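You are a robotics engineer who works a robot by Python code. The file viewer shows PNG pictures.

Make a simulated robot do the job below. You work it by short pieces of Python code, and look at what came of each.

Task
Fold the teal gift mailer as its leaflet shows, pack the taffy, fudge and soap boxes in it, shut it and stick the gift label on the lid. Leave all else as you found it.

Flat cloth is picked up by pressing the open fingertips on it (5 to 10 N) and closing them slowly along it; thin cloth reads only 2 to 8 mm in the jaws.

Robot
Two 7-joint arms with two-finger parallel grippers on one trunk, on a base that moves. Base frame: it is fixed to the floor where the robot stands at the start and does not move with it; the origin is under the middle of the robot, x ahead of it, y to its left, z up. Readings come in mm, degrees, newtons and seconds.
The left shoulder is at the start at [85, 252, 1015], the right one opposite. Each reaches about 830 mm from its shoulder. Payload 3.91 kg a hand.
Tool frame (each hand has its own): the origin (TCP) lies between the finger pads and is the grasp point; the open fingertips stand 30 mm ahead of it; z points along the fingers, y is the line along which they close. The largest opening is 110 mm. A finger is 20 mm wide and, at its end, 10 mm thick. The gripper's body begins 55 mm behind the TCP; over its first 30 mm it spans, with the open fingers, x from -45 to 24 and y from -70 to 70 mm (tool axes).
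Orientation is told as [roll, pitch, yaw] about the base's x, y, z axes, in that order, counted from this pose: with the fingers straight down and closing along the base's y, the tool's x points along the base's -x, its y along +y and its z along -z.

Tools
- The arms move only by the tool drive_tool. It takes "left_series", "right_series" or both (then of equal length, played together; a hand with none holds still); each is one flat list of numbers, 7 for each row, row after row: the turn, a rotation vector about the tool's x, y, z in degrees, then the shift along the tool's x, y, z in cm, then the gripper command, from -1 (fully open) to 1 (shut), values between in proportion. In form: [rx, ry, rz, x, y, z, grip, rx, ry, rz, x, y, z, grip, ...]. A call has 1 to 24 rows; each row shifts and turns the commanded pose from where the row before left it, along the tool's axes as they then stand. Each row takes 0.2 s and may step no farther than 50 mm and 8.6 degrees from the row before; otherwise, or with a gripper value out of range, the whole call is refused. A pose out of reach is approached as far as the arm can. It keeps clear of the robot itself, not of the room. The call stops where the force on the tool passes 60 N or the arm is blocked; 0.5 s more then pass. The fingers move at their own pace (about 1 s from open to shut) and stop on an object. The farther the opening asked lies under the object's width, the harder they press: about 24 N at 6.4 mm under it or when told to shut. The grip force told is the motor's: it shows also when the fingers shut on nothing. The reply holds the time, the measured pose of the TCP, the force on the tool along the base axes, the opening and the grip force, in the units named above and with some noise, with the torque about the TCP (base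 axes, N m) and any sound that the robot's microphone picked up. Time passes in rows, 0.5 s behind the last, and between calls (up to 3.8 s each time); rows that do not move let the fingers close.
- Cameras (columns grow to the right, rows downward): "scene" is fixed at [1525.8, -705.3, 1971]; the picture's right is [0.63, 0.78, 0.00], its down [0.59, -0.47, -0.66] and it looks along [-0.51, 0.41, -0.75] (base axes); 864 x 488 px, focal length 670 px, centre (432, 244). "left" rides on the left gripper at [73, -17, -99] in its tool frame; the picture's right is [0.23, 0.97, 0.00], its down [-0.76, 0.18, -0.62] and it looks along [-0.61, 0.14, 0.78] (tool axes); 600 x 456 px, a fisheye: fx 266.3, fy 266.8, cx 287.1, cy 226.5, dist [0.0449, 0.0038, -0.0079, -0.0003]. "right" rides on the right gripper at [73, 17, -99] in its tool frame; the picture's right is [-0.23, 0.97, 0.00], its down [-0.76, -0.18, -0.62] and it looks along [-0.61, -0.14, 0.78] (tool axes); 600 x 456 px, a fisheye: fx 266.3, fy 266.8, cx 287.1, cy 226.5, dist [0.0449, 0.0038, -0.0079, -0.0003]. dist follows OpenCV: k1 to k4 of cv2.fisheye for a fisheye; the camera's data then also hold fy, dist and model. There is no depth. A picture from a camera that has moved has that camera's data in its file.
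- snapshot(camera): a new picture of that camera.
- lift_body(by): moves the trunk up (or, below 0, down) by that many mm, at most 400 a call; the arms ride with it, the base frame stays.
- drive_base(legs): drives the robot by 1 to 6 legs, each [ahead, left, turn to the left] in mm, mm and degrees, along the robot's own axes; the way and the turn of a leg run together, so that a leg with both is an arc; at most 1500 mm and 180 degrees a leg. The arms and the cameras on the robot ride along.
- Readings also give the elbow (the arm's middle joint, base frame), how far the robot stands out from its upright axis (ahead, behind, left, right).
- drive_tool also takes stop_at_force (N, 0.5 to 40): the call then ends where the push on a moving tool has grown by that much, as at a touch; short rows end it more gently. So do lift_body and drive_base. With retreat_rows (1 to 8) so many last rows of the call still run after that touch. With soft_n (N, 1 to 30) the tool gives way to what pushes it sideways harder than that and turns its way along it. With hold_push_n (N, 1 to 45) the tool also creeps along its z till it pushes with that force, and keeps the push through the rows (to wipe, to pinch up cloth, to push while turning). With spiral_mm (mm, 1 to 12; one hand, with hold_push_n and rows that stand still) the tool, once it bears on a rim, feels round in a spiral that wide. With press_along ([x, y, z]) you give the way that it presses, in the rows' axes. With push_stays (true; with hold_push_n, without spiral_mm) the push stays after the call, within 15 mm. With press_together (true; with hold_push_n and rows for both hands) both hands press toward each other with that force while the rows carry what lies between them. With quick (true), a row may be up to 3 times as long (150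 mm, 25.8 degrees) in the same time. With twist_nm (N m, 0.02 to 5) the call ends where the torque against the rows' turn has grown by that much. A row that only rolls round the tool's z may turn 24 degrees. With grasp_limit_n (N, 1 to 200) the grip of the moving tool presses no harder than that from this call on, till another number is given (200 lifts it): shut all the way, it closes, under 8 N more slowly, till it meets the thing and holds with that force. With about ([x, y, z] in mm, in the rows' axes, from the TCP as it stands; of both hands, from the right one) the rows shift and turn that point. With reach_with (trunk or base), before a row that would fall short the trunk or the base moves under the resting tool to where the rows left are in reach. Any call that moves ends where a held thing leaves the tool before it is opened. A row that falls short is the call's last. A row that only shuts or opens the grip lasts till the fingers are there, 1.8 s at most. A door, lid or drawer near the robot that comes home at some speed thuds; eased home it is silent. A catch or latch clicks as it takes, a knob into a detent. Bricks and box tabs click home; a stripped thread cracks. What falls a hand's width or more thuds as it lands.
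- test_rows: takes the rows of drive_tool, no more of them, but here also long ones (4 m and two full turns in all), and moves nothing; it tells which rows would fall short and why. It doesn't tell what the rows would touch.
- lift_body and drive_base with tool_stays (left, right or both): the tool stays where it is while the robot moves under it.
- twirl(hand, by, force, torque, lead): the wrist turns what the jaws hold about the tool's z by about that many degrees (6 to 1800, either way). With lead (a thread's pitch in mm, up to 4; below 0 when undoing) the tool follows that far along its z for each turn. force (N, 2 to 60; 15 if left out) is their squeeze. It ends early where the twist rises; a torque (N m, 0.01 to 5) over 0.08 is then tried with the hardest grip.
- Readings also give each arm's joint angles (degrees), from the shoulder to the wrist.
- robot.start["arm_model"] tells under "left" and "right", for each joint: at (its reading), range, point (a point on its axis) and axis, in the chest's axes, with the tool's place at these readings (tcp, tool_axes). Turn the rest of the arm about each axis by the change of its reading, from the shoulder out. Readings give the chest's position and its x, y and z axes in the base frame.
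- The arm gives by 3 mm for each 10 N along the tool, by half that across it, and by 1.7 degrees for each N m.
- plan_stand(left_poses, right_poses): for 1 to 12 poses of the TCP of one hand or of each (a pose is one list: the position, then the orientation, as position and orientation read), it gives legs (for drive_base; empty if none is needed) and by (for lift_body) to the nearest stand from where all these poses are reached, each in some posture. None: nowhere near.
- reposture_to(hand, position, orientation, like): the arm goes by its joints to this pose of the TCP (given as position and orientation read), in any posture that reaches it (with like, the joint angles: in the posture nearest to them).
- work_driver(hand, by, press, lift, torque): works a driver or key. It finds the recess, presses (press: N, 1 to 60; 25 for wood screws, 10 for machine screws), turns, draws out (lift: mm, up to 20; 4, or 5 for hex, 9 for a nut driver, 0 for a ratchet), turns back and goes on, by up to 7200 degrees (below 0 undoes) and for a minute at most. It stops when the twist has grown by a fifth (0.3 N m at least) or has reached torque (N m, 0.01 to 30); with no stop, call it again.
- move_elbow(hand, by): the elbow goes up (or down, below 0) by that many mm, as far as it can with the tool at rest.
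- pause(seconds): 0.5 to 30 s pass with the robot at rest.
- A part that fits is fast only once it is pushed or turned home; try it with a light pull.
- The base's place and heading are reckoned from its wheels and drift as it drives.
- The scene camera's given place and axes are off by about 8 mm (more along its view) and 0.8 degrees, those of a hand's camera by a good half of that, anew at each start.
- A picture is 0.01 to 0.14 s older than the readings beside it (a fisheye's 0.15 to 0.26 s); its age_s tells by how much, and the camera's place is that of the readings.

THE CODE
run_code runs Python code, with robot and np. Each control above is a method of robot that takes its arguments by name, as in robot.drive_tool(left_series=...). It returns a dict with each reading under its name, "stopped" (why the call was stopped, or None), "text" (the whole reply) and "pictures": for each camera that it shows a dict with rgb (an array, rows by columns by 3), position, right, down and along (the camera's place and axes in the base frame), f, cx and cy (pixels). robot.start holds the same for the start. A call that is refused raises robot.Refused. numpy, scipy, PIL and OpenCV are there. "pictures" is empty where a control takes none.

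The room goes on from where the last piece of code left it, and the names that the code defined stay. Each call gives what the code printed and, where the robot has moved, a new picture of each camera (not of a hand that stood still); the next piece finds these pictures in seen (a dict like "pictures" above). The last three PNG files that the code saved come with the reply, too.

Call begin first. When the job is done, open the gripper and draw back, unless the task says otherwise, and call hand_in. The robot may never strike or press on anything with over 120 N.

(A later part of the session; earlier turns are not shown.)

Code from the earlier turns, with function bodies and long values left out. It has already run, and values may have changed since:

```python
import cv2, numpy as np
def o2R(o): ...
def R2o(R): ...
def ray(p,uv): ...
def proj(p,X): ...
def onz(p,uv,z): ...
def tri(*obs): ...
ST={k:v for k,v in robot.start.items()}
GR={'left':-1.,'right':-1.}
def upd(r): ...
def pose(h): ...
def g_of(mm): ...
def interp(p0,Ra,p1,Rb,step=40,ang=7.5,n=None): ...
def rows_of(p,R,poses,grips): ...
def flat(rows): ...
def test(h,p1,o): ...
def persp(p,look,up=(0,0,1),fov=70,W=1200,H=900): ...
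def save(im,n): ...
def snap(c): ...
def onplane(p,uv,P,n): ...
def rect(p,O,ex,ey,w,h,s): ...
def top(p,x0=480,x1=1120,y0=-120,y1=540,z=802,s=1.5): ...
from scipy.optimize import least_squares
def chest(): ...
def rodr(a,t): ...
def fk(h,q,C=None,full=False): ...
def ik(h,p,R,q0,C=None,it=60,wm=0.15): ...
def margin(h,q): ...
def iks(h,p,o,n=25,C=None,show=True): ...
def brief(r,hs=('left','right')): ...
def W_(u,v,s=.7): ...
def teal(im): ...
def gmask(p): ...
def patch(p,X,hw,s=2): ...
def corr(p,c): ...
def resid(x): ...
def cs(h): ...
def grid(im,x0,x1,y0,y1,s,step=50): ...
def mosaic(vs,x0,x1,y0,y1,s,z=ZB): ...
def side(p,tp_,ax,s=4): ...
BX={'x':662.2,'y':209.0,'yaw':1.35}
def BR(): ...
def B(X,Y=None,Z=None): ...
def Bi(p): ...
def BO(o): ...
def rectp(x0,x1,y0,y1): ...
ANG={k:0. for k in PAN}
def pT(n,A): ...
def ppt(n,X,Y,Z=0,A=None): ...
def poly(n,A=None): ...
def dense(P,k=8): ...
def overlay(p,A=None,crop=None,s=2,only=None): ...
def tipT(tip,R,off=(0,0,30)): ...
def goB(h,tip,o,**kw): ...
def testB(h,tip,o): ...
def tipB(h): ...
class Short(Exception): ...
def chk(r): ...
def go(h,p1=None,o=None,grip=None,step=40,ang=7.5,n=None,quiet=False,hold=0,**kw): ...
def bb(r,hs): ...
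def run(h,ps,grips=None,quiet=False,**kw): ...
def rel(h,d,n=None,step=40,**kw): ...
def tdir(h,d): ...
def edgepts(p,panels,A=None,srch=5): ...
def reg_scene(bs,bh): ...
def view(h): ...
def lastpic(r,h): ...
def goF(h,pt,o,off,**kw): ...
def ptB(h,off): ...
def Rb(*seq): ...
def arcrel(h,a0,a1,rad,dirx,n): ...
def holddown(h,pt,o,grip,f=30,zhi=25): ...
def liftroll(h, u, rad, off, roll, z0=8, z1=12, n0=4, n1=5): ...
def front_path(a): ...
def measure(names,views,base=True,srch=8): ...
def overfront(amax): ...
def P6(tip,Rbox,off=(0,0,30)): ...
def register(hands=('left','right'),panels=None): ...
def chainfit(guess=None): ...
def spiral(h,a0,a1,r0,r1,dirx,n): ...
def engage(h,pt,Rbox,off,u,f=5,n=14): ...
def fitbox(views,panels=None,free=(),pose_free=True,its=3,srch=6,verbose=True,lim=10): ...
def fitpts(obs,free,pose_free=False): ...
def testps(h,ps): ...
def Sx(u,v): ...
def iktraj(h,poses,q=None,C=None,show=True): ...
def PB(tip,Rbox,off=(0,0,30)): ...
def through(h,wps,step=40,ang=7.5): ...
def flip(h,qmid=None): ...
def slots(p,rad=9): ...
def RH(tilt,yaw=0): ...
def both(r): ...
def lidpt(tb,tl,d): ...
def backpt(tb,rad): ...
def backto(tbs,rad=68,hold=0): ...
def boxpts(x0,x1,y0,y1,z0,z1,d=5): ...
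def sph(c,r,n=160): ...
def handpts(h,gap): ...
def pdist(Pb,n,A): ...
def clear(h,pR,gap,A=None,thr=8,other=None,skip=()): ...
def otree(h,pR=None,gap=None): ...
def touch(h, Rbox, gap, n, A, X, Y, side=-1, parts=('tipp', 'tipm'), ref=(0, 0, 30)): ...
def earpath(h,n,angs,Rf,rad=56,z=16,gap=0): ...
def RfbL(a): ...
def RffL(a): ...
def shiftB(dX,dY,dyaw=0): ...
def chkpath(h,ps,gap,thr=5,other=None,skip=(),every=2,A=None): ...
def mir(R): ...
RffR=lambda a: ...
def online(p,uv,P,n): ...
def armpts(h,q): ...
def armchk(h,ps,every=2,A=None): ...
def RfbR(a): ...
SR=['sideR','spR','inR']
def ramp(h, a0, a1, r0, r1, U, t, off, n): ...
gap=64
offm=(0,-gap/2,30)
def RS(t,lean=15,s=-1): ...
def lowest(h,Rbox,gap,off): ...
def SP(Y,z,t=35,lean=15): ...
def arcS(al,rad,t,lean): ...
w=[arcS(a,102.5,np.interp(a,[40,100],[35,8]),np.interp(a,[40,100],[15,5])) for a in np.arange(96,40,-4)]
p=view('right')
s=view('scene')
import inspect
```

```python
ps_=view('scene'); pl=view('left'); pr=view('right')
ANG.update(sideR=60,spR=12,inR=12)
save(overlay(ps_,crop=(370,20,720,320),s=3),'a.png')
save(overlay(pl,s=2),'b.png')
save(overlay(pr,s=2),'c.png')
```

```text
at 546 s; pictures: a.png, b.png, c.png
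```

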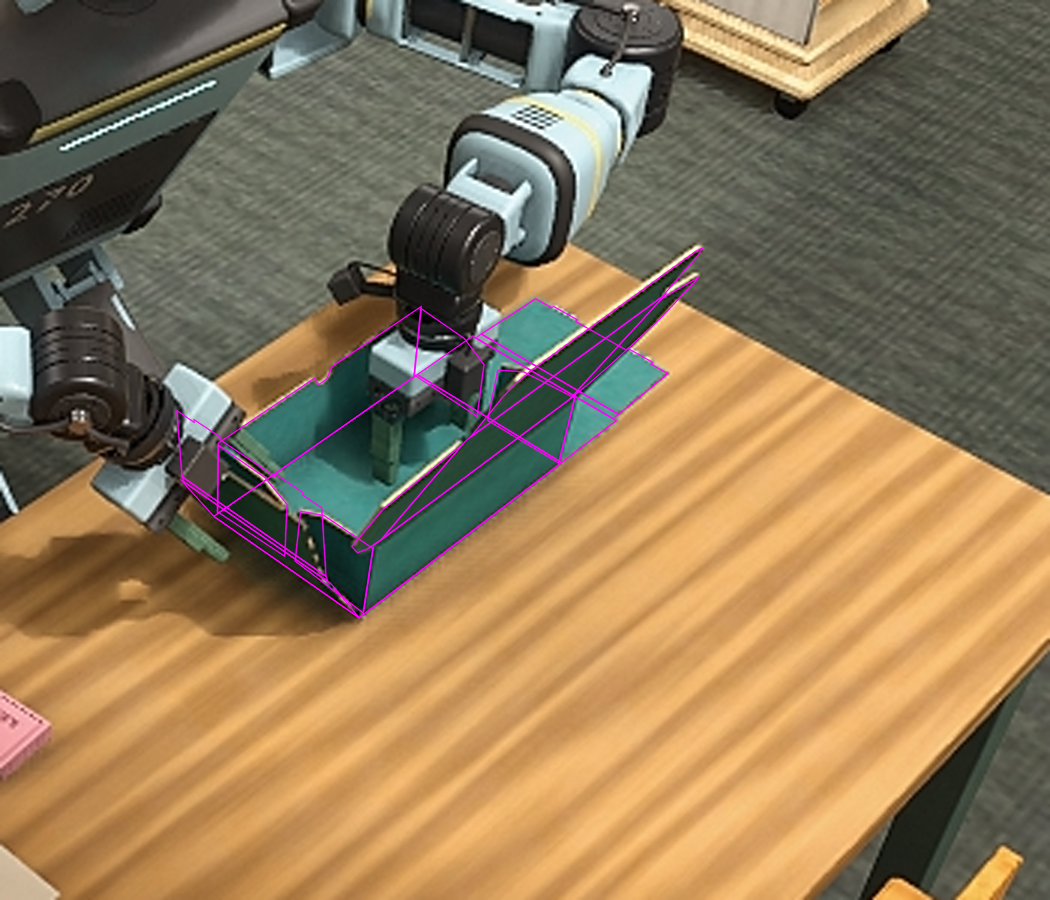

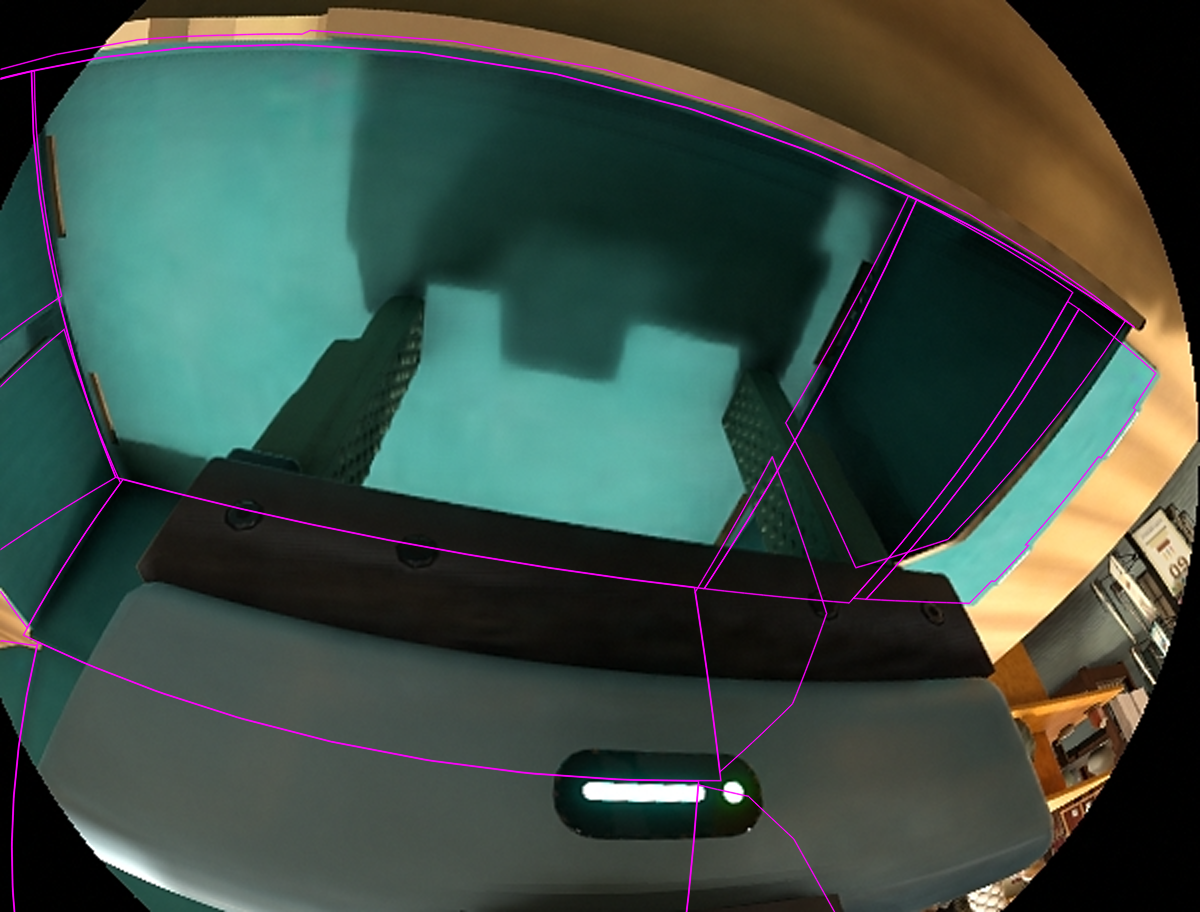

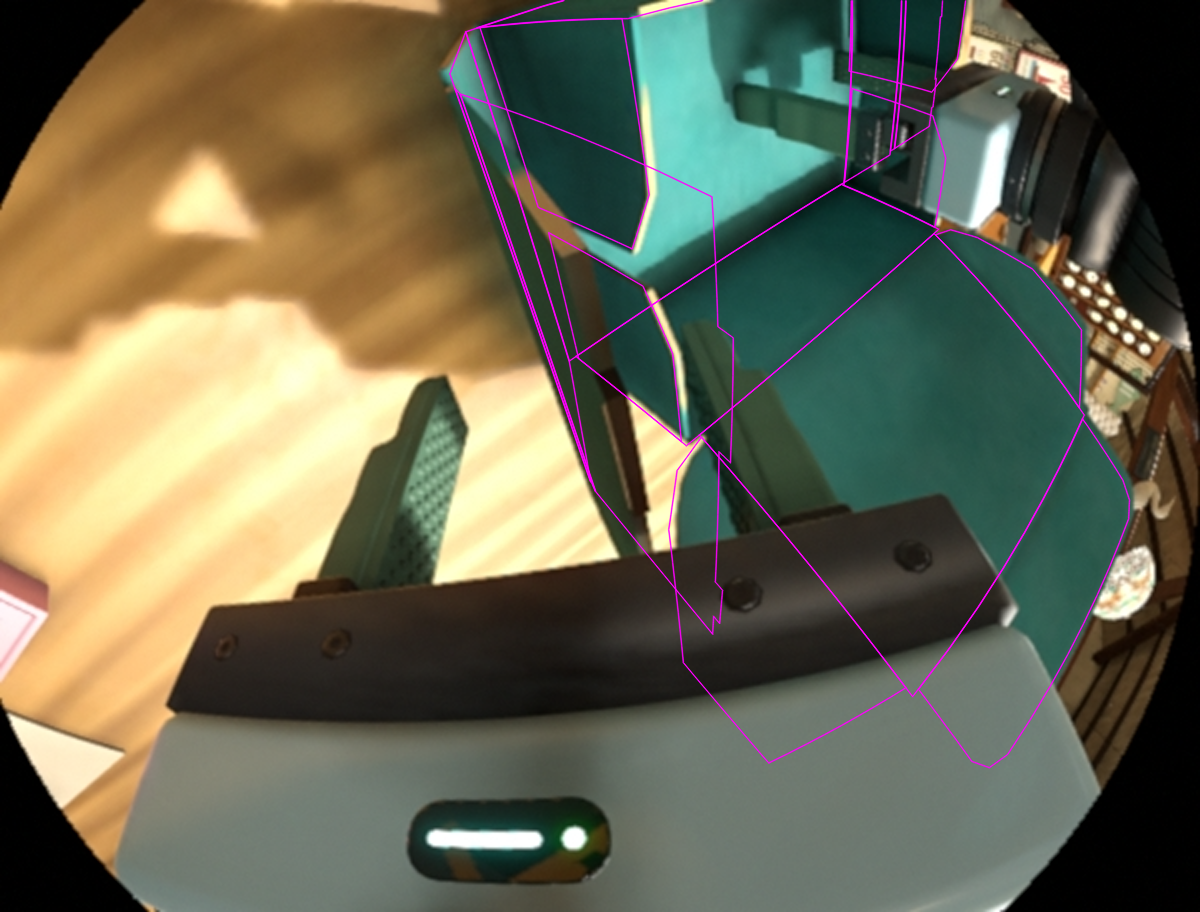

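```python
h2=lambda u,v:(np.array([u,v])+.5)/2-.5
ANG.update(sideR=58,spR=8,inR=8)
fitpts([('inR',-57,-295.5,pr,h2(521,175)),('inR',-29,-295.5,pr,h2(574,250)),('inR',29,-295.5,pr,h2(614,400)),('inR',57,-295.5,pr,h2(640,514)),('sideR',-82.2,-208,pr,h2(447,72))],['sideR','spR','inR'])
print(ppt('sideR',0,-208),ppt('inR',0,-216),ppt('inR',0,-295.5))
save(overlay(pr,s=2),'c.png')
print(clear('right',pose('right'),64,thr=20))
print(ST['right_joints'] if 'right_joints' in ST else [k for k in ST])
```

```text
pts {'x': 654.23, 'y': 203.11, 'yaw': 6.53} {'sideR': 21.1, 'spR': -435.0, 'inR': -181.6} res [14.4 10.6  8.3 25.9 85.5]
[   0.  -202.8   28.7] [   0.  -207.5   22.2] [   0.  -162.4   87.7]
[('tipm', 'inR', 19)]
['stopped', 'text', 'time_s', 'left_position', 'left_orientation', 'left_contact_force', 'left_moment', 'left_finger_gap', 'left_grip_force', 'left_joint angles', 'left_elbow', 'right_position', 'right_orientation', 'right_contact_force', 'right_moment', 'right_finger_gap', 'right_grip_force', 'right_joint angles', 'right_elbow', 'trunk travel left (down, up)', 'robot x, y, heading', 'stands out', 'chest position', 'chest axes', 'pictures', 'arm_model', "right joints allow a turn about the tool's z of", 'left_mean force', 'right_mean force', "left joints allow a turn about the tool's z of", 'stopped in row 8 (left hand)', 'left hand out of reach, approached as far as the arm can', 'right hand out of reach, approached as far as the arm can', 'left_still pressing with', 'stopped in row 12 (right hand)', 'stopped in row 5 (right hand)', 'stopped in row 7 (right hand)', 'stopped in row 8 (right hand)', 'stopped in row 5 (left hand)', 'stopped in row 9 (right hand)', 'stopped in row 6 (right hand)', 'right_still pressing with', 'stopped in row 11 (left hand)', 'stops so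 far', 'stopped in row 10 (right hand)']
at 546 s; pictures: c.png
```

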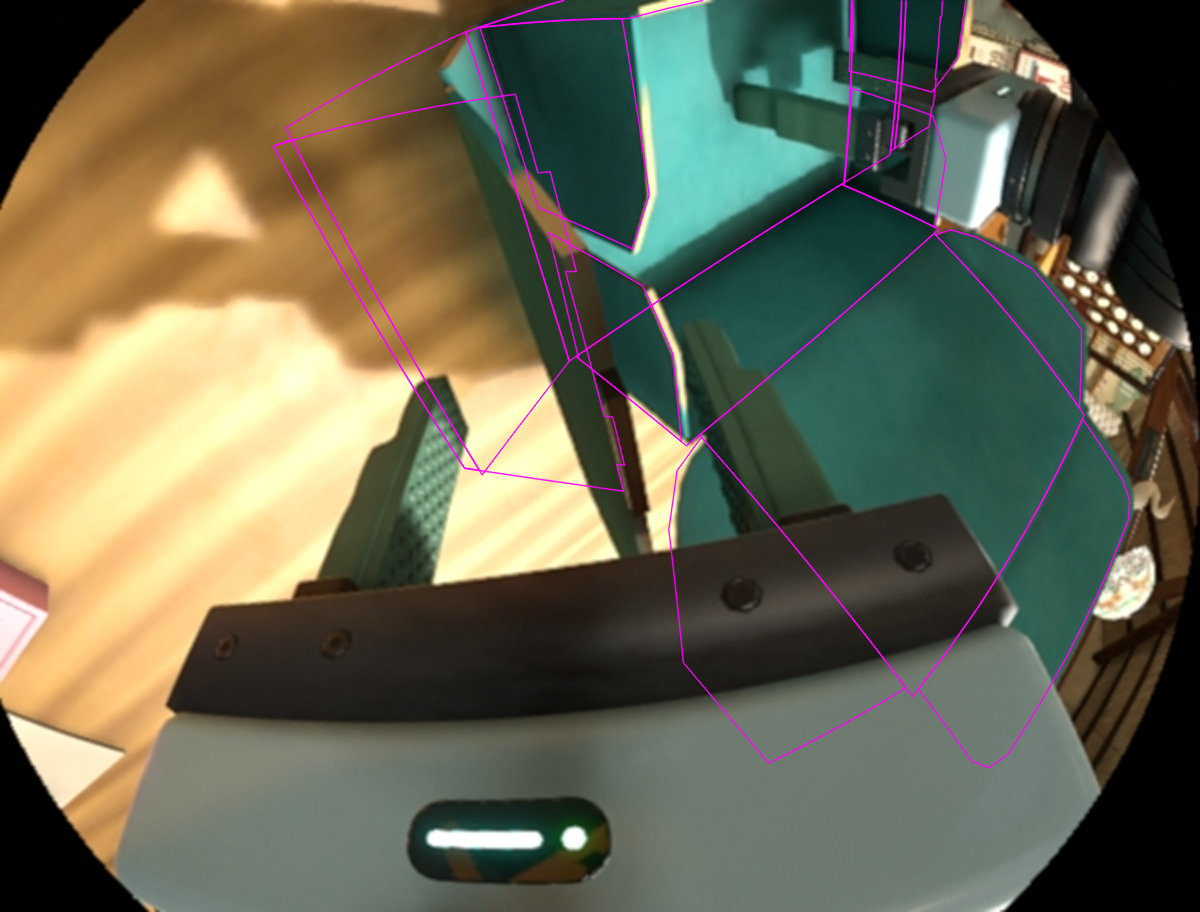

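```python
def fitang(obs,groups,x0,lo,hi):
    def f(x):
        for g,v in zip(groups,x):
            for k in g: ANG[k]=float(v)
        return np.ravel([proj(p,B(ppt(n,X,Y)))[0]-uv for n,X,Y,p,uv in obs])
    s=least_squares(f,np.array(x0,float),bounds=(lo,hi),loss='soft_l1',f_scale=2); r=f(s.x).reshape(-1,2)
    print('fit',{g[0]:round(v,1) for g,v in zip(groups,s.x)},'res',r.round(1).tolist())
fitang([('inR',-57,-295.5,pr,h2(521,175)),('inR',-29,-295.5,pr,h2(574,250)),('inR',29,-295.5,pr,h2(614,400)),('inR',57,-295.5,pr,h2(640,514)),('sideR',-82.2,-208,pr,h2(447,72))],[['sideR'],['spR','inR']],[58,8],[30,-10],[90,40])
print(ppt('sideR',0,-208),ppt('inR',0,-216),ppt('inR',0,-295.5))
save(overlay(pr,s=2),'c.png')
print(clear('right',pose('right'),64,thr=20))
print(ST['right_joint angles'],ST['left_joint angles'])
```

```text
fit {'sideR': np.float64(59.4), 'spR': np.float64(2.6)} res [[2.1, 125.6], [-0.1, 142.1], [3.8, 118.8], [-3.1, 74.9], [-0.5, 1.2]]
[   0.  -169.9   67.5] [   0.  -173.7   74.5] [   0.  -207.8  146.4]
[('body', 'inR', 8)]
[125.6, 57.7, -83.9, 112.0, 104.6, -61.6, 49.9] [123.3, 23.9, -88.6, 101.9, -91.2, 91.1, -95.5]
at 546 s; pictures: c.png
```

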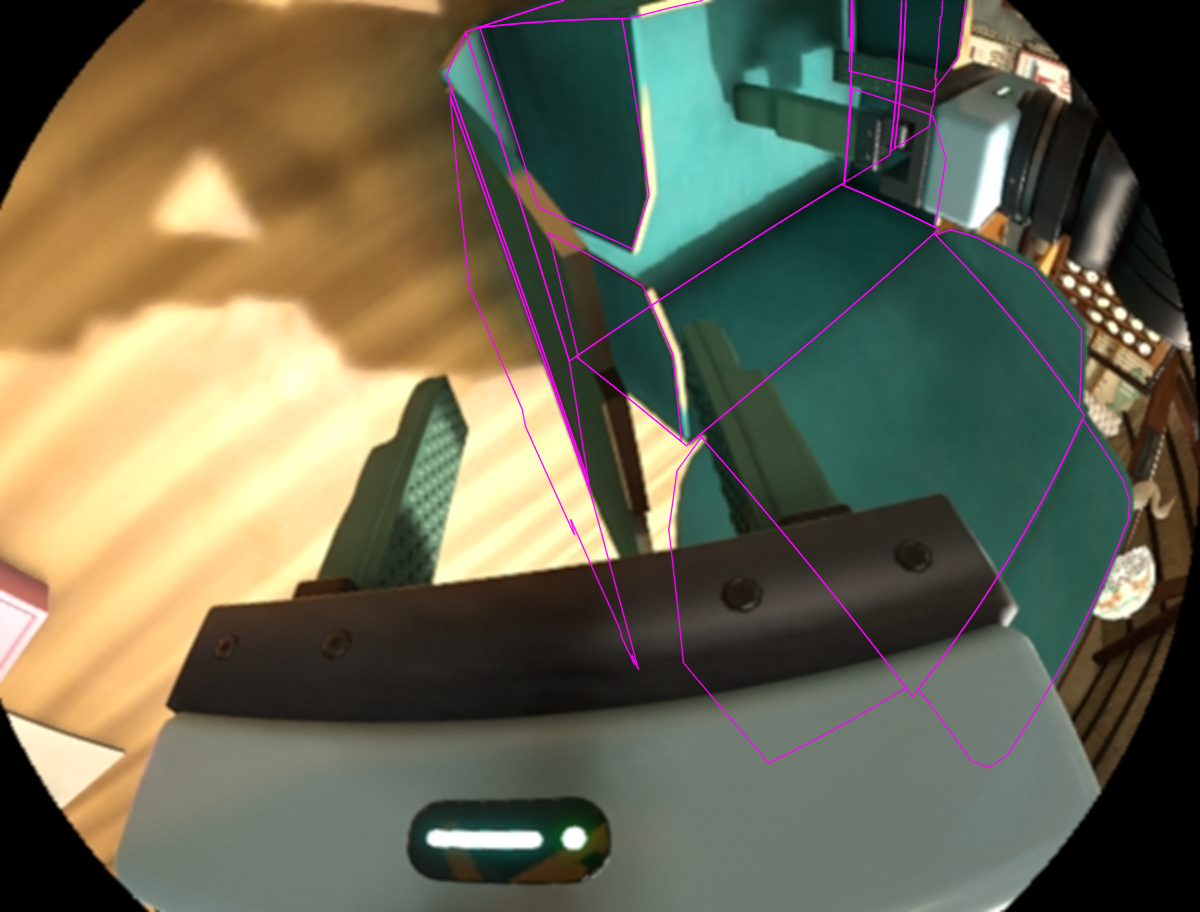

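```python
fitang([('inR',-76,-292.5,pr,h2(521,175)),('inR',-57,-294,pr,h2(574,250)),('inR',-29,-294,pr,h2(614,400)),('inR',29,-294,pr,h2(640,514)),('sideR',-82.2,-208,pr,h2(447,72))],[['sideR'],['spR','inR']],[58,8],[30,-10],[90,40])
print(ppt('sideR',0,-208),ppt('inR',0,-216),ppt('inR',0,-295.5))
save(overlay(pr,s=2),'c.png')
print(clear('right',pose('right'),64,thr=20))
```

```text
fit {'sideR': np.float64(33.1), 'spR': np.float64(33.3)} res [[8.3, -3.4], [0.4, 15.0], [-4.4, -0.7], [-0.5, 11.6], [-63.4, 22.4]]
[   0.  -195.4   43.1] [   0.  -198.6   50.4] [   0.  -185.2  128.8]
[('tipp', 'inR', 19), ('fingp', 'inR', 17), ('tipm', 'spR', 15), ('tipm', 'inR', 4)]
at 546 s; pictures: c.png
```

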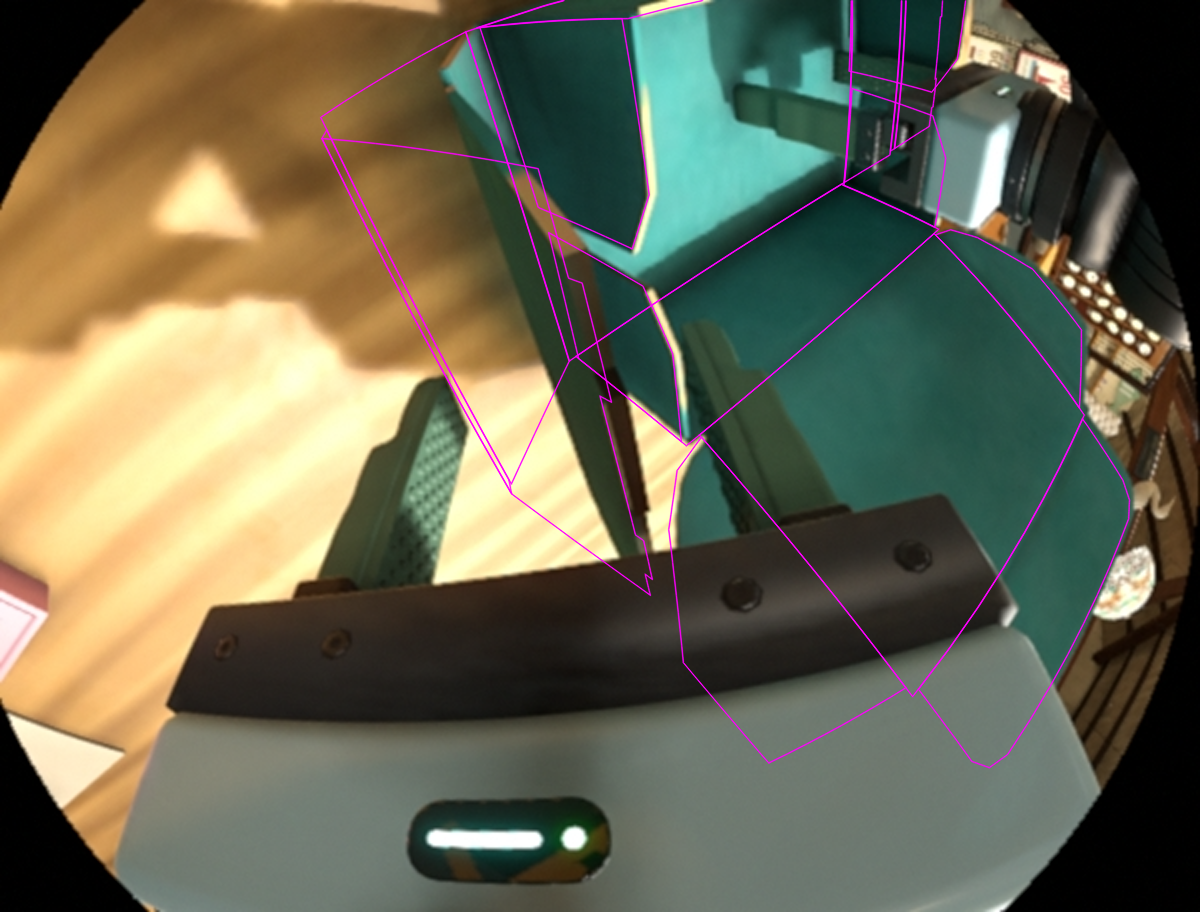

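```python
ANG.update(sideR=59.4,spR=5.5,inR=5.5)
print(ppt('inR',0,-295.5))
p,R=pose('right')
d=BR()@np.array([-0.1,-np.sin(np.radians(22)),np.cos(np.radians(22))])
w1=(p+d*50,R); w2=(p+d*100,R)
w3=PB([-10,-150,215],RS(10,5))
ps=through('right',[w1,w2,w3],step=15)
print(chkpath('right',ps,64,thr=15,other=otree('left')), armchk('right',ps))
for Y,g in((-55,90),(-58,90),(-62,100),(-60,96)):
    print(Y,g,clear('right',PB([-10,Y,3],Rb()),g,thr=10,other=otree('left'),skip=('base','table')))
print(clear('left',pose('left'),90,thr=10,skip=('base','table')))
```

```text
[   0.  -200.   149.6]
{} {'stand': 142, 'table': 140, 'box': 101, 'margin': 15}
-55 90 [('tipp', 'OTHER', 1), ('fingp', 'OTHER', 1), ('fingm', 'efR', 7), ('body', 'OTHER', 1), ('wrist', 'OTHER', 2)]
-58 90 [('tipp', 'OTHER', 1), ('fingp', 'OTHER', 1), ('fingm', 'efR', 5), ('fingm', 'ebR', 8), ('body', 'OTHER', 1), ('wrist', 'OTHER', 1)]
-62 100 [('tipp', 'OTHER', 1), ('fingp', 'OTHER', 1), ('tipm', 'efR', 1), ('tipm', 'ebR', 5), ('tipm', 'sideR', 7), ('fingm', 'efR', -1), ('fingm', 'ebR', 5), ('body', 'OTHER', 1), ('wrist', 'OTHER', 2)]
-60 96 [('tipp', 'OTHER', 1), ('fingp', 'OTHER', 1), ('tipm', 'efR', 5), ('tipm', 'ebR', 8), ('fingm', 'efR', 0), ('fingm', 'ebR', 5), ('body', 'OTHER', 1), ('wrist', 'OTHER', 1)]
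[('tipp', 'efL', 10), ('fingp', 'efL', 5), ('fingp', 'ebL', 8)]
at 546 s; pictures: none, as the robot has not moved
```

```python
run('right',ps)
rel('left',[0,0,12],step=4)
rel('left',[0,0,100],step=25)
ps=through('left',[PB([-9,150,150],Rb())],step=25)
print(chkpath('left',ps,90,thr=12,other=otree('right')))
run('left',ps)
robot.pause(seconds=.6)
ps_=view('scene'); pl=view('left'); pr=view('right')
print(slots(pl),slots(pr))
save(overlay(ps_,crop=(370,20,720,320),s=3),'a.png')
save(overlay(pl,s=2),'b.png')
save(overlay(pr,s=2),'c.png')
```

```text
t=548.9 | R tipB=[  -8.9 -149.9  215.2] o=[10.  -4.9 -1.1] F=[-0.6, 0.3, 1.0] M=[0.03, 0.0, 0.03] gap=63.6 gf=0.1
t=549.8 | L tipB=[-10.5  54.2   3.2] o=[ 0.1 -0.1 -0.2] F=[0.1, -0.3, 2.9] M=[0.01, 0.06, 0.02] gap=89.9 gf=0.0
t=551.2 | L tipB=[-11.2  54.9 102.8] o=[ 0.1 -0.1 -0.2] F=[-0.1, -0.3, 0.2] M=[-0.02, -0.01, -0.04] gap=90.0 gf=0.1
{}
t=552.7 | L tipB=[ -9.6 150.5 148.8] o=[ 0.1 -0.1 -0.3] F=[0.3, -0.9, -0.4] M=[0.01, 0.03, 0.0] gap=90.0 gf=0.0
[((43, 123.2), array([ 49.5, 124. ])), ((-43, 123.2), array([-34.6, 122.9])), ((43, -123.2), array([  41.8, -121.8])), ((-43, -123.2), array([ -44.4, -121.6]))] [((43, 123.2), array([ 43.7, 123.1])), ((-43, 123.2), array([-44.6, 123.6])), ((43, -123.2), array([  54.8, -118.3])), ((-43, -123.2), array([ -31.6, -117.5]))]
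at 553 s; pictures: scene, right, left, a.png, b.png, c.png
```

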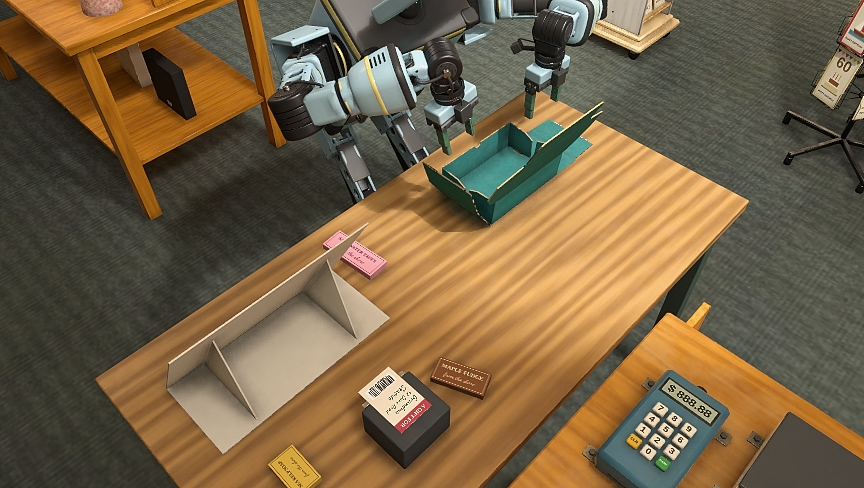

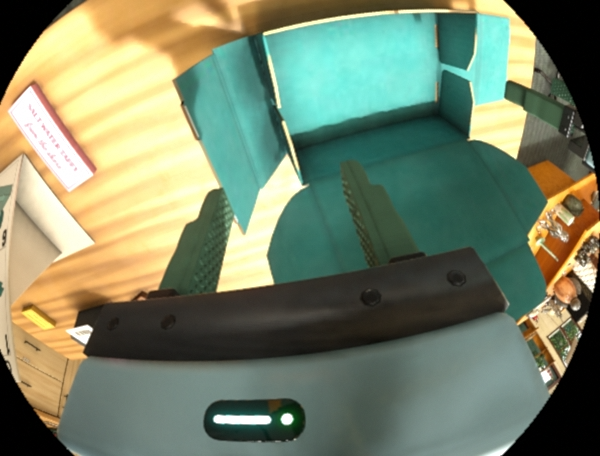

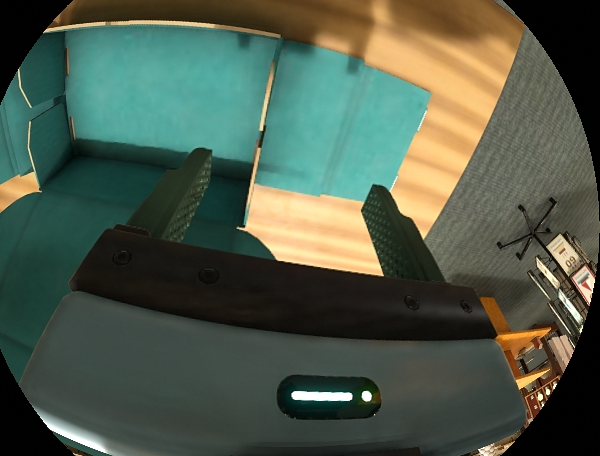

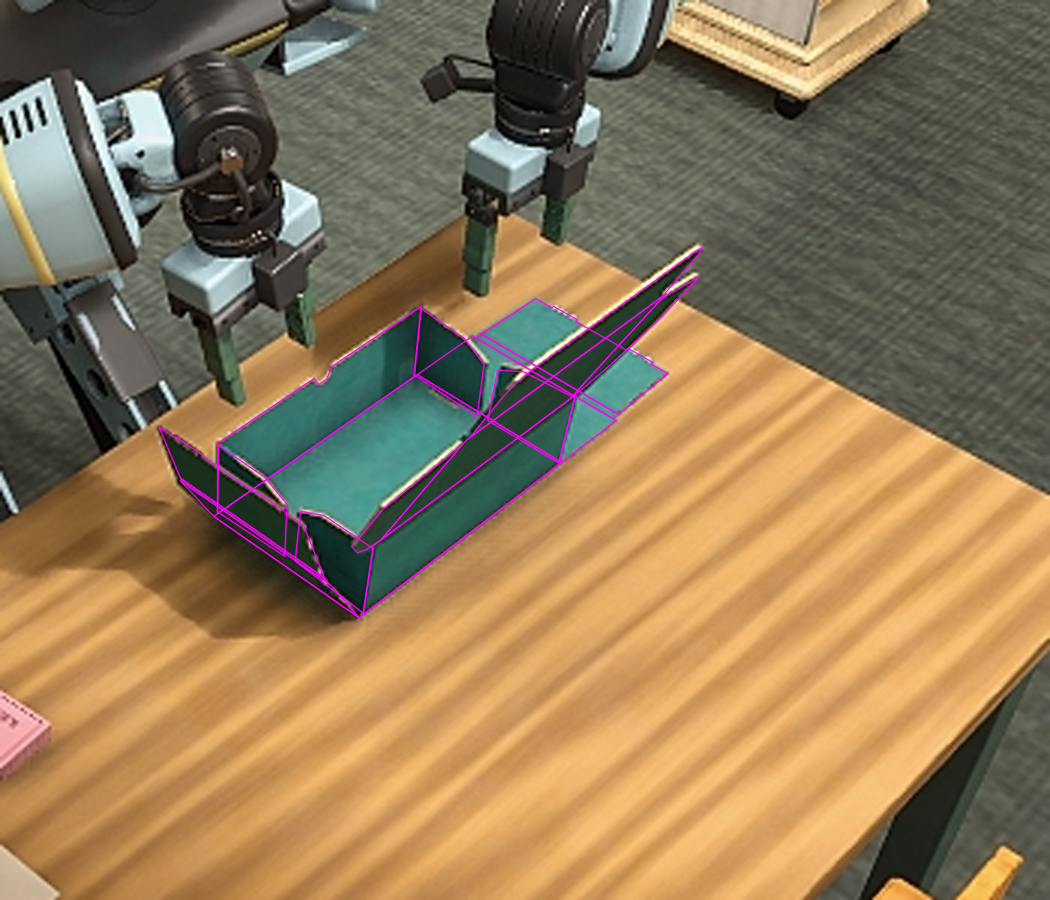

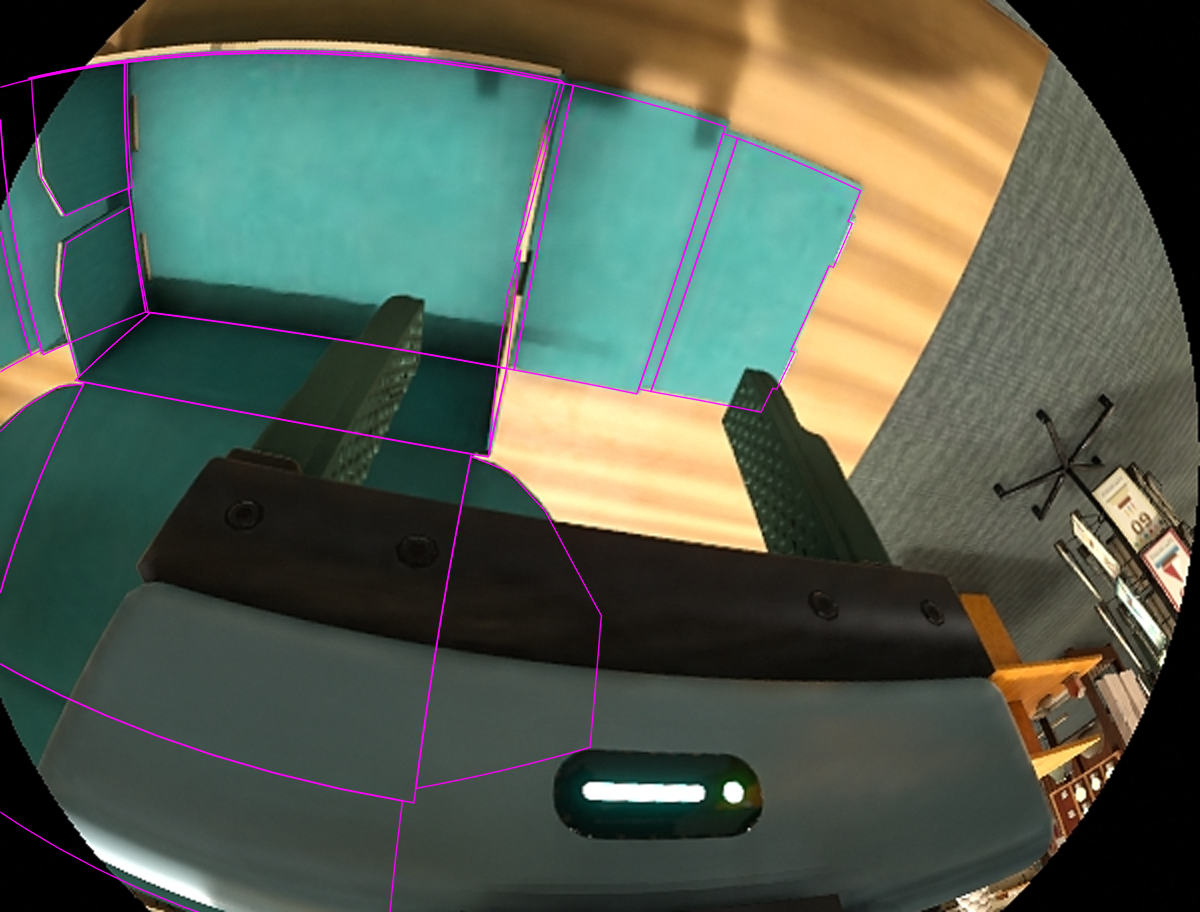

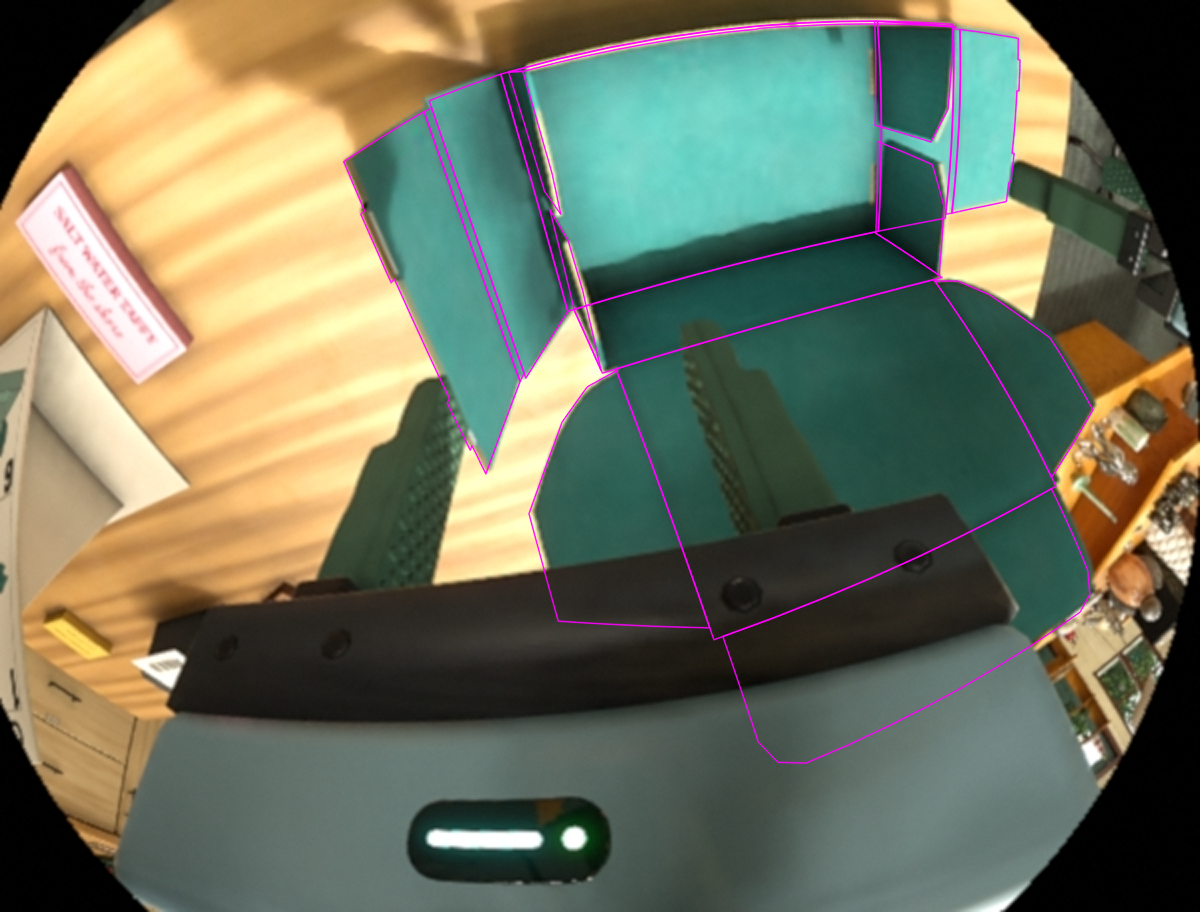

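```python
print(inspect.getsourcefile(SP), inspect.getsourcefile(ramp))
import linecache
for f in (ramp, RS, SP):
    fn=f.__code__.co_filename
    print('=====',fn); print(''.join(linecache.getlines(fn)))
```

```text
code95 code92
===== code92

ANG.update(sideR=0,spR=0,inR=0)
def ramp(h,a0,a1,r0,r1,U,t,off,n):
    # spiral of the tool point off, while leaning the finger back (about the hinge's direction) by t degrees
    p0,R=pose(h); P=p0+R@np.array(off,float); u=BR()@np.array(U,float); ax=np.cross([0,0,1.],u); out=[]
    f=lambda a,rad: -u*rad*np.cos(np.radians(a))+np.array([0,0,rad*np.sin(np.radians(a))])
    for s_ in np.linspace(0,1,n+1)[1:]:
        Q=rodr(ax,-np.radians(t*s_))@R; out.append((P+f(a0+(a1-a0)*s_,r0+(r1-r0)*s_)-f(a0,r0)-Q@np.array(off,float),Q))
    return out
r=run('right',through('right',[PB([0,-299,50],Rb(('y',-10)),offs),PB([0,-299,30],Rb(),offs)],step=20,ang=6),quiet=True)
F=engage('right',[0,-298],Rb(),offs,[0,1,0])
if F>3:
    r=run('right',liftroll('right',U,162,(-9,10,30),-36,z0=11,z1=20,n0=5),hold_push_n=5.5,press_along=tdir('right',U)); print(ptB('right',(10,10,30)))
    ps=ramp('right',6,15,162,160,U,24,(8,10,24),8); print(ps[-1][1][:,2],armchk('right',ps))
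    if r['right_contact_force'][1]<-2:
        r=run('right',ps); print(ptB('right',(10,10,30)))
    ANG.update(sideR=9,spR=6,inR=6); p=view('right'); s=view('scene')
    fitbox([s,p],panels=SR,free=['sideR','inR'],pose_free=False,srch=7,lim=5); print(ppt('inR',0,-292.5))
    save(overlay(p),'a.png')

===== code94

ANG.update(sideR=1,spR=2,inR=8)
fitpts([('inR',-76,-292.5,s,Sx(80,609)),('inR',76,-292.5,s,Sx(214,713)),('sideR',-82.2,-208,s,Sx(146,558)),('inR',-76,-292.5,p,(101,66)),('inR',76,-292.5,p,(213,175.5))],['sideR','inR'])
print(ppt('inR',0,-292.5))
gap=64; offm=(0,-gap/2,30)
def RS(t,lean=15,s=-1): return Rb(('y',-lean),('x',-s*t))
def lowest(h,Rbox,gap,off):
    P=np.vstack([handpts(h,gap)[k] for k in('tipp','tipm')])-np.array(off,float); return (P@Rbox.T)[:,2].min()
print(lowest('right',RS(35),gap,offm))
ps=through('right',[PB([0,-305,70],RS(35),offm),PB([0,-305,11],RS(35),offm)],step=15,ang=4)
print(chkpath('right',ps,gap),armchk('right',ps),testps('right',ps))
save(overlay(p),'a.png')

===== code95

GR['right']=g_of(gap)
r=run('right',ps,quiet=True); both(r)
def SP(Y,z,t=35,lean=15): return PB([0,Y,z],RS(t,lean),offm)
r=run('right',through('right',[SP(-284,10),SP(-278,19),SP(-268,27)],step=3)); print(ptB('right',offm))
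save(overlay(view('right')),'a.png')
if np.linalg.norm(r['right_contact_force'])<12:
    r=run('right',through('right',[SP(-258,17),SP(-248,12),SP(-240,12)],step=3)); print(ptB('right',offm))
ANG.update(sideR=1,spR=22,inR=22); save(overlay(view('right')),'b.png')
at 553 s; pictures: none, as the robot has not moved
```

```python
shiftB(-1.0,0.8)
offsL=(0,-10,30); UL=[0,-1,0]
GR['left']=g_of(0)
ps=through('left',[PB([0,260,120],Rb()),PB([0,300,40],Rb(),offsL)],step=25,ang=6)
print(chkpath('left',ps,0),armchk('left',ps),testps('left',ps))
run('left',ps)
GR['right']=g_of(90)
ps=through('right',[PB([-9,-70,200],Rb()),PB([-9,-55,110],Rb())],step=20,ang=5)
print(chkpath('right',ps,90,thr=10,other=otree('left')),armchk('right',ps),testps('right',ps))
run('right',ps)
r=holddown('right',[-9,-55],[0,0,0],90,f=26,zhi=25)
print(ST['right_joint angles'],ST['left_joint angles'],ST['chest position'])
```

```text
{} {'stand': 609, 'table': 163, 'box': 135, 'margin': 14} every row is in reach
t=555.5 | L tipB=[  0.4 309.9  39.8] o=[-0.4 -0.   0.2] F=[-0.4, -0.3, -0.2] M=[-0.05, 0.0, 0.02] gap=0.2 gf=17.2
{} {'stand': 188, 'table': 201, 'box': 102, 'margin': 12} every row is in reach
t=558.7 | R tipB=[-10.5 -53.8 110.2] o=[-0.   0.3  0.3] F=[-0.6, 0.3, 0.1] M=[0.02, 0.04, -0.01] gap=89.7 gf=0.1
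t=563.9 | R tipB=[ -9.3 -56.2   2.1] o=[ 0.  -0.7 -0.1] F=[0.1, -1.7, 25.5] M=[-0.15, 0.14, 0.03] gap=89.2 gf=0.1
[131.9, 19.7, -97.4, 97.6, 95.4, -84.0, 70.9] [129.1, 64.2, -87.0, 114.6, -85.2, 95.2, -122.7] [213.5, 190.1, 1026.0]
at 564 s; pictures: scene, right, left
```

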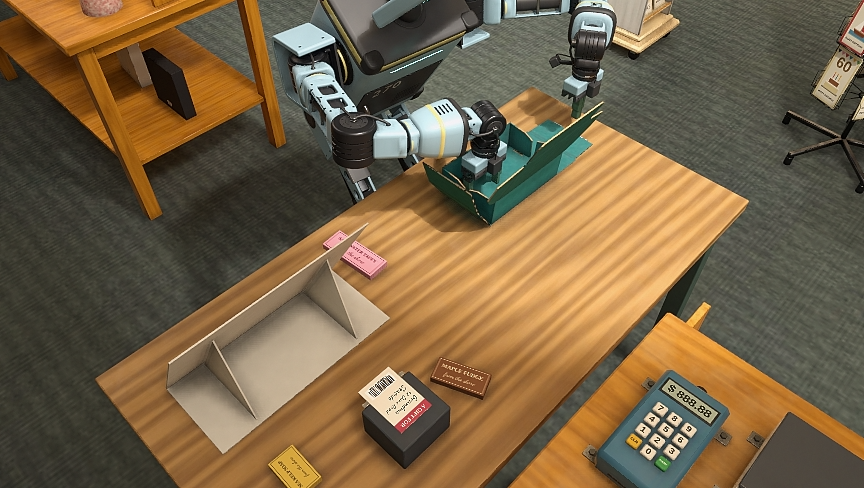

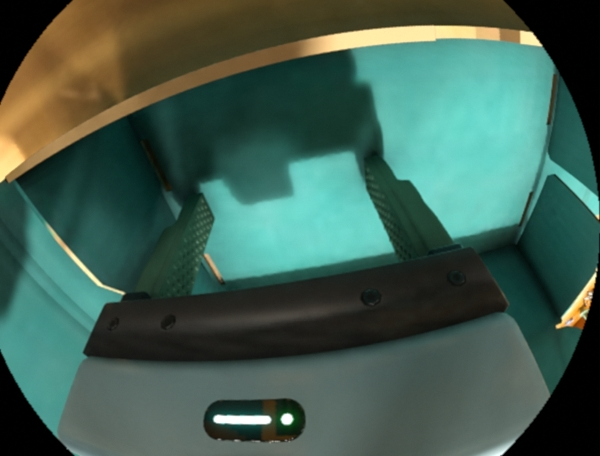

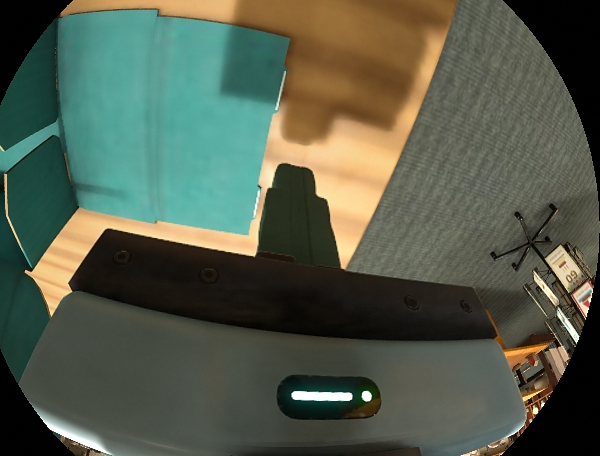

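```python
gap=64; offp=(0,gap/2,30)
def SPL(Y,z,t=35,lean=15): return PB([0,Y,z],RS(t,lean,+1),offp)
def arcL(al,rad,t,lean): return SPL(130.5+rad*np.cos(np.radians(al)),1.5+rad*np.sin(np.radians(al)),t,lean)
R1=Rb(('y',-36)); R2=Rb(('y',-36),('x',-24))
print(R1[:,2],R2[:,2],RS(35,15,1)[:,2])
ps=through('left',[PB([0,298,1],Rb(),offsL),PB([9,293,20],R1,(-9,-10,30)),PB([0,287,42],R2,(8,-10,24)),PB([0,265,80],R2,(8,-10,24)),SPL(305,70),SPL(305,11),SPL(240,12),arcL(40,105,35,15),arcL(100,102,8,5)],step=30,ang=12)
qs=iktraj('left',ps,show=False)
for q in qs[::2]: print(np.round(q),round(margin('left',q)))
print(testps('left',ps))
```

```text
[ 0.6  0.  -0.8] [ 0.6 -0.3 -0.7] [ 0.3 -0.6 -0.8]
[ 126.   64.  -87.  115.  -88.   94. -123.] 21
[ 122.   67.  -85.  123.  -98.   88. -119.] 21
[ 116.   73.  -82.  136. -117.   82. -110.] 8
[ 108.   80.  -76.  141. -125.   71. -105.] 3
[ 101.   87.  -69.  138. -116.   53. -107.] 6
[ 103.   83.  -61.  139. -111.   61. -105.] 5
[ 102.   82.  -56.  123.  -75.   65. -130.] 21
[  93.   82.  -58.  123.  -80.   57. -133.] 21
[  94.   76.  -57.  126.  -87.   59. -123.] 18
[  98.   70.  -58.  127.  -90.   63. -115.] 17
[ 105.   66.  -58.  127.  -88.   68. -110.] 17
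[ 122.   50.  -71.  120.  -88.   83. -101.] 24
[135.  33. -83. 108. -82.  90. -98.] 25
every row is in reach
at 564 s; pictures: scene
```

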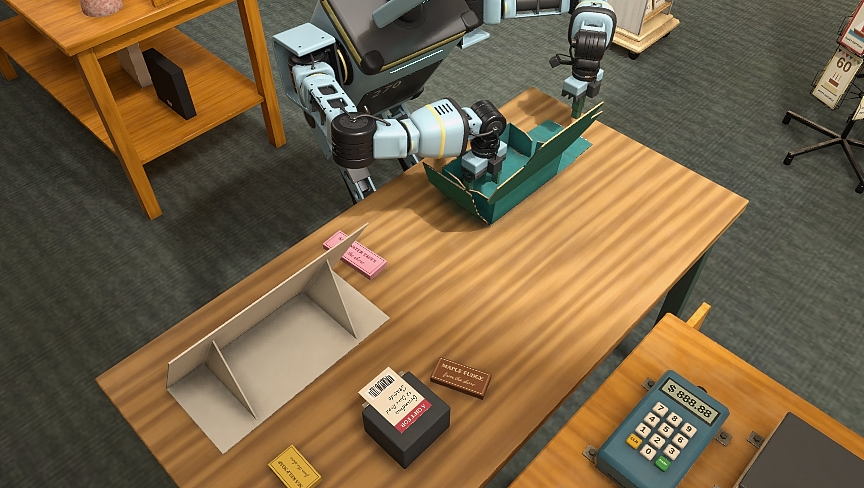

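```python
R1=Rb(('y',36)); R2=Rb(('y',36),('x',-24))
ps=through('left',[PB([0,298,1],Rb(),offsL),PB([-9,293,20],R1,(9,-10,30)),PB([0,287,42],R2,(-8,-10,24)),PB([0,265,80],R2,(-8,-10,24)),SPL(305,70,35,8),SPL(305,11,35,8)],step=30,ang=12)
qs=iktraj('left',ps,show=False)
for q in qs[::2]: print(np.round(q),round(margin('left',q)))
print(testps('left',ps), armchk('left',ps), chkpath('left',ps,0,thr=10,skip=['inL']))
```

```text
[ 126.   64.  -87.  115.  -88.   94. -123.] 21
[ 125.   60.  -89.  107.  -82.   96. -126.] 19
[ 129.   52.  -97.   91.  -68.  105. -133.] 10
[ 127.   51.  -96.   83.  -57.  108. -142.] 7
[ 123.   54.  -87.   83.  -51.  108. -145.] 7
[ 123.   59.  -81.   92.  -54.  100. -140.] 15
[ 114.   72.  -68.  109.  -64.   82. -136.] 33
[ 103.   79.  -61.  118.  -71.   68. -136.] 26
every row is in reach {'stand': 732, 'table': 121, 'box': 63, 'margin': 7} {}
at 564 s; pictures: scene
```

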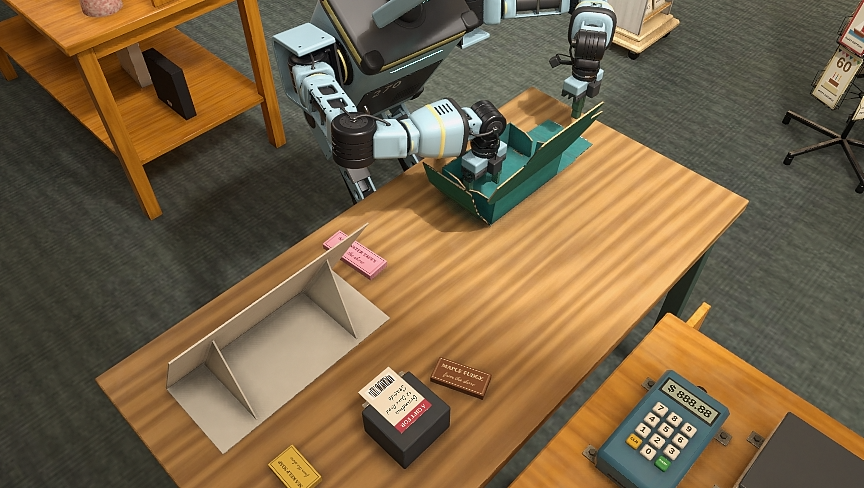

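```python
SL=['sideL','spL','inL']
F=engage('left',[0,298],Rb(),offsL,UL)
if F>3:
    r=run('left',liftroll('left',UL,162,(9,-10,30),-30,z0=11,z1=20,n0=5),hold_push_n=5.5,press_along=tdir('left',UL)); print(ptB('left',(-10,-10,30)),ptB('left',(10,-10,30)))
    ANG.update(sideL=3,spL=4,inL=4); save(overlay(view('left')),'a.png')
    both(r)
```

```text
t=571.2 | L tipB=[  0.4 300.7   0. ] o=[0.5 0.1 0.3] F=[0.1, 5.6, 1.9] M=[0.17, -0.01, 0.03] gap=0.2 gf=16.0
pad [  0.4 290.7  -0.1] F 5.6
t=573.6 | L tipB=[  0.6 297.9  16.1] o=[ 0.8 30.   0.1] F=[-1.1, 5.8, 1.1] M=[0.16, 0.08, -0.1] gap=0.2 gf=16.6
[  9.2 287.9  11. ] [ -8.1 287.9  21. ]
t=573.6 | L tipB=[  0.6 297.9  16.1] o=[ 0.8 30.   0.1] F=[-1.1, 5.8, 1.1] M=[0.16, 0.08, -0.1] gap=0.2 gf=16.6 | R tipB=[ -9.3 -56.3   2.1] o=[ 0.  -0.7 -0.1] F=[-0.2, -2.9, 24.1] M=[-0.03, 0.09, 0.02] gap=89.2 gf=0.2
   chest [213.5, 190.4, 1026.0] elbows [470.1, 674.0, 1008.6] [552.8, -143.8, 1048.1]
at 574 s; pictures: scene, left, a.png
```

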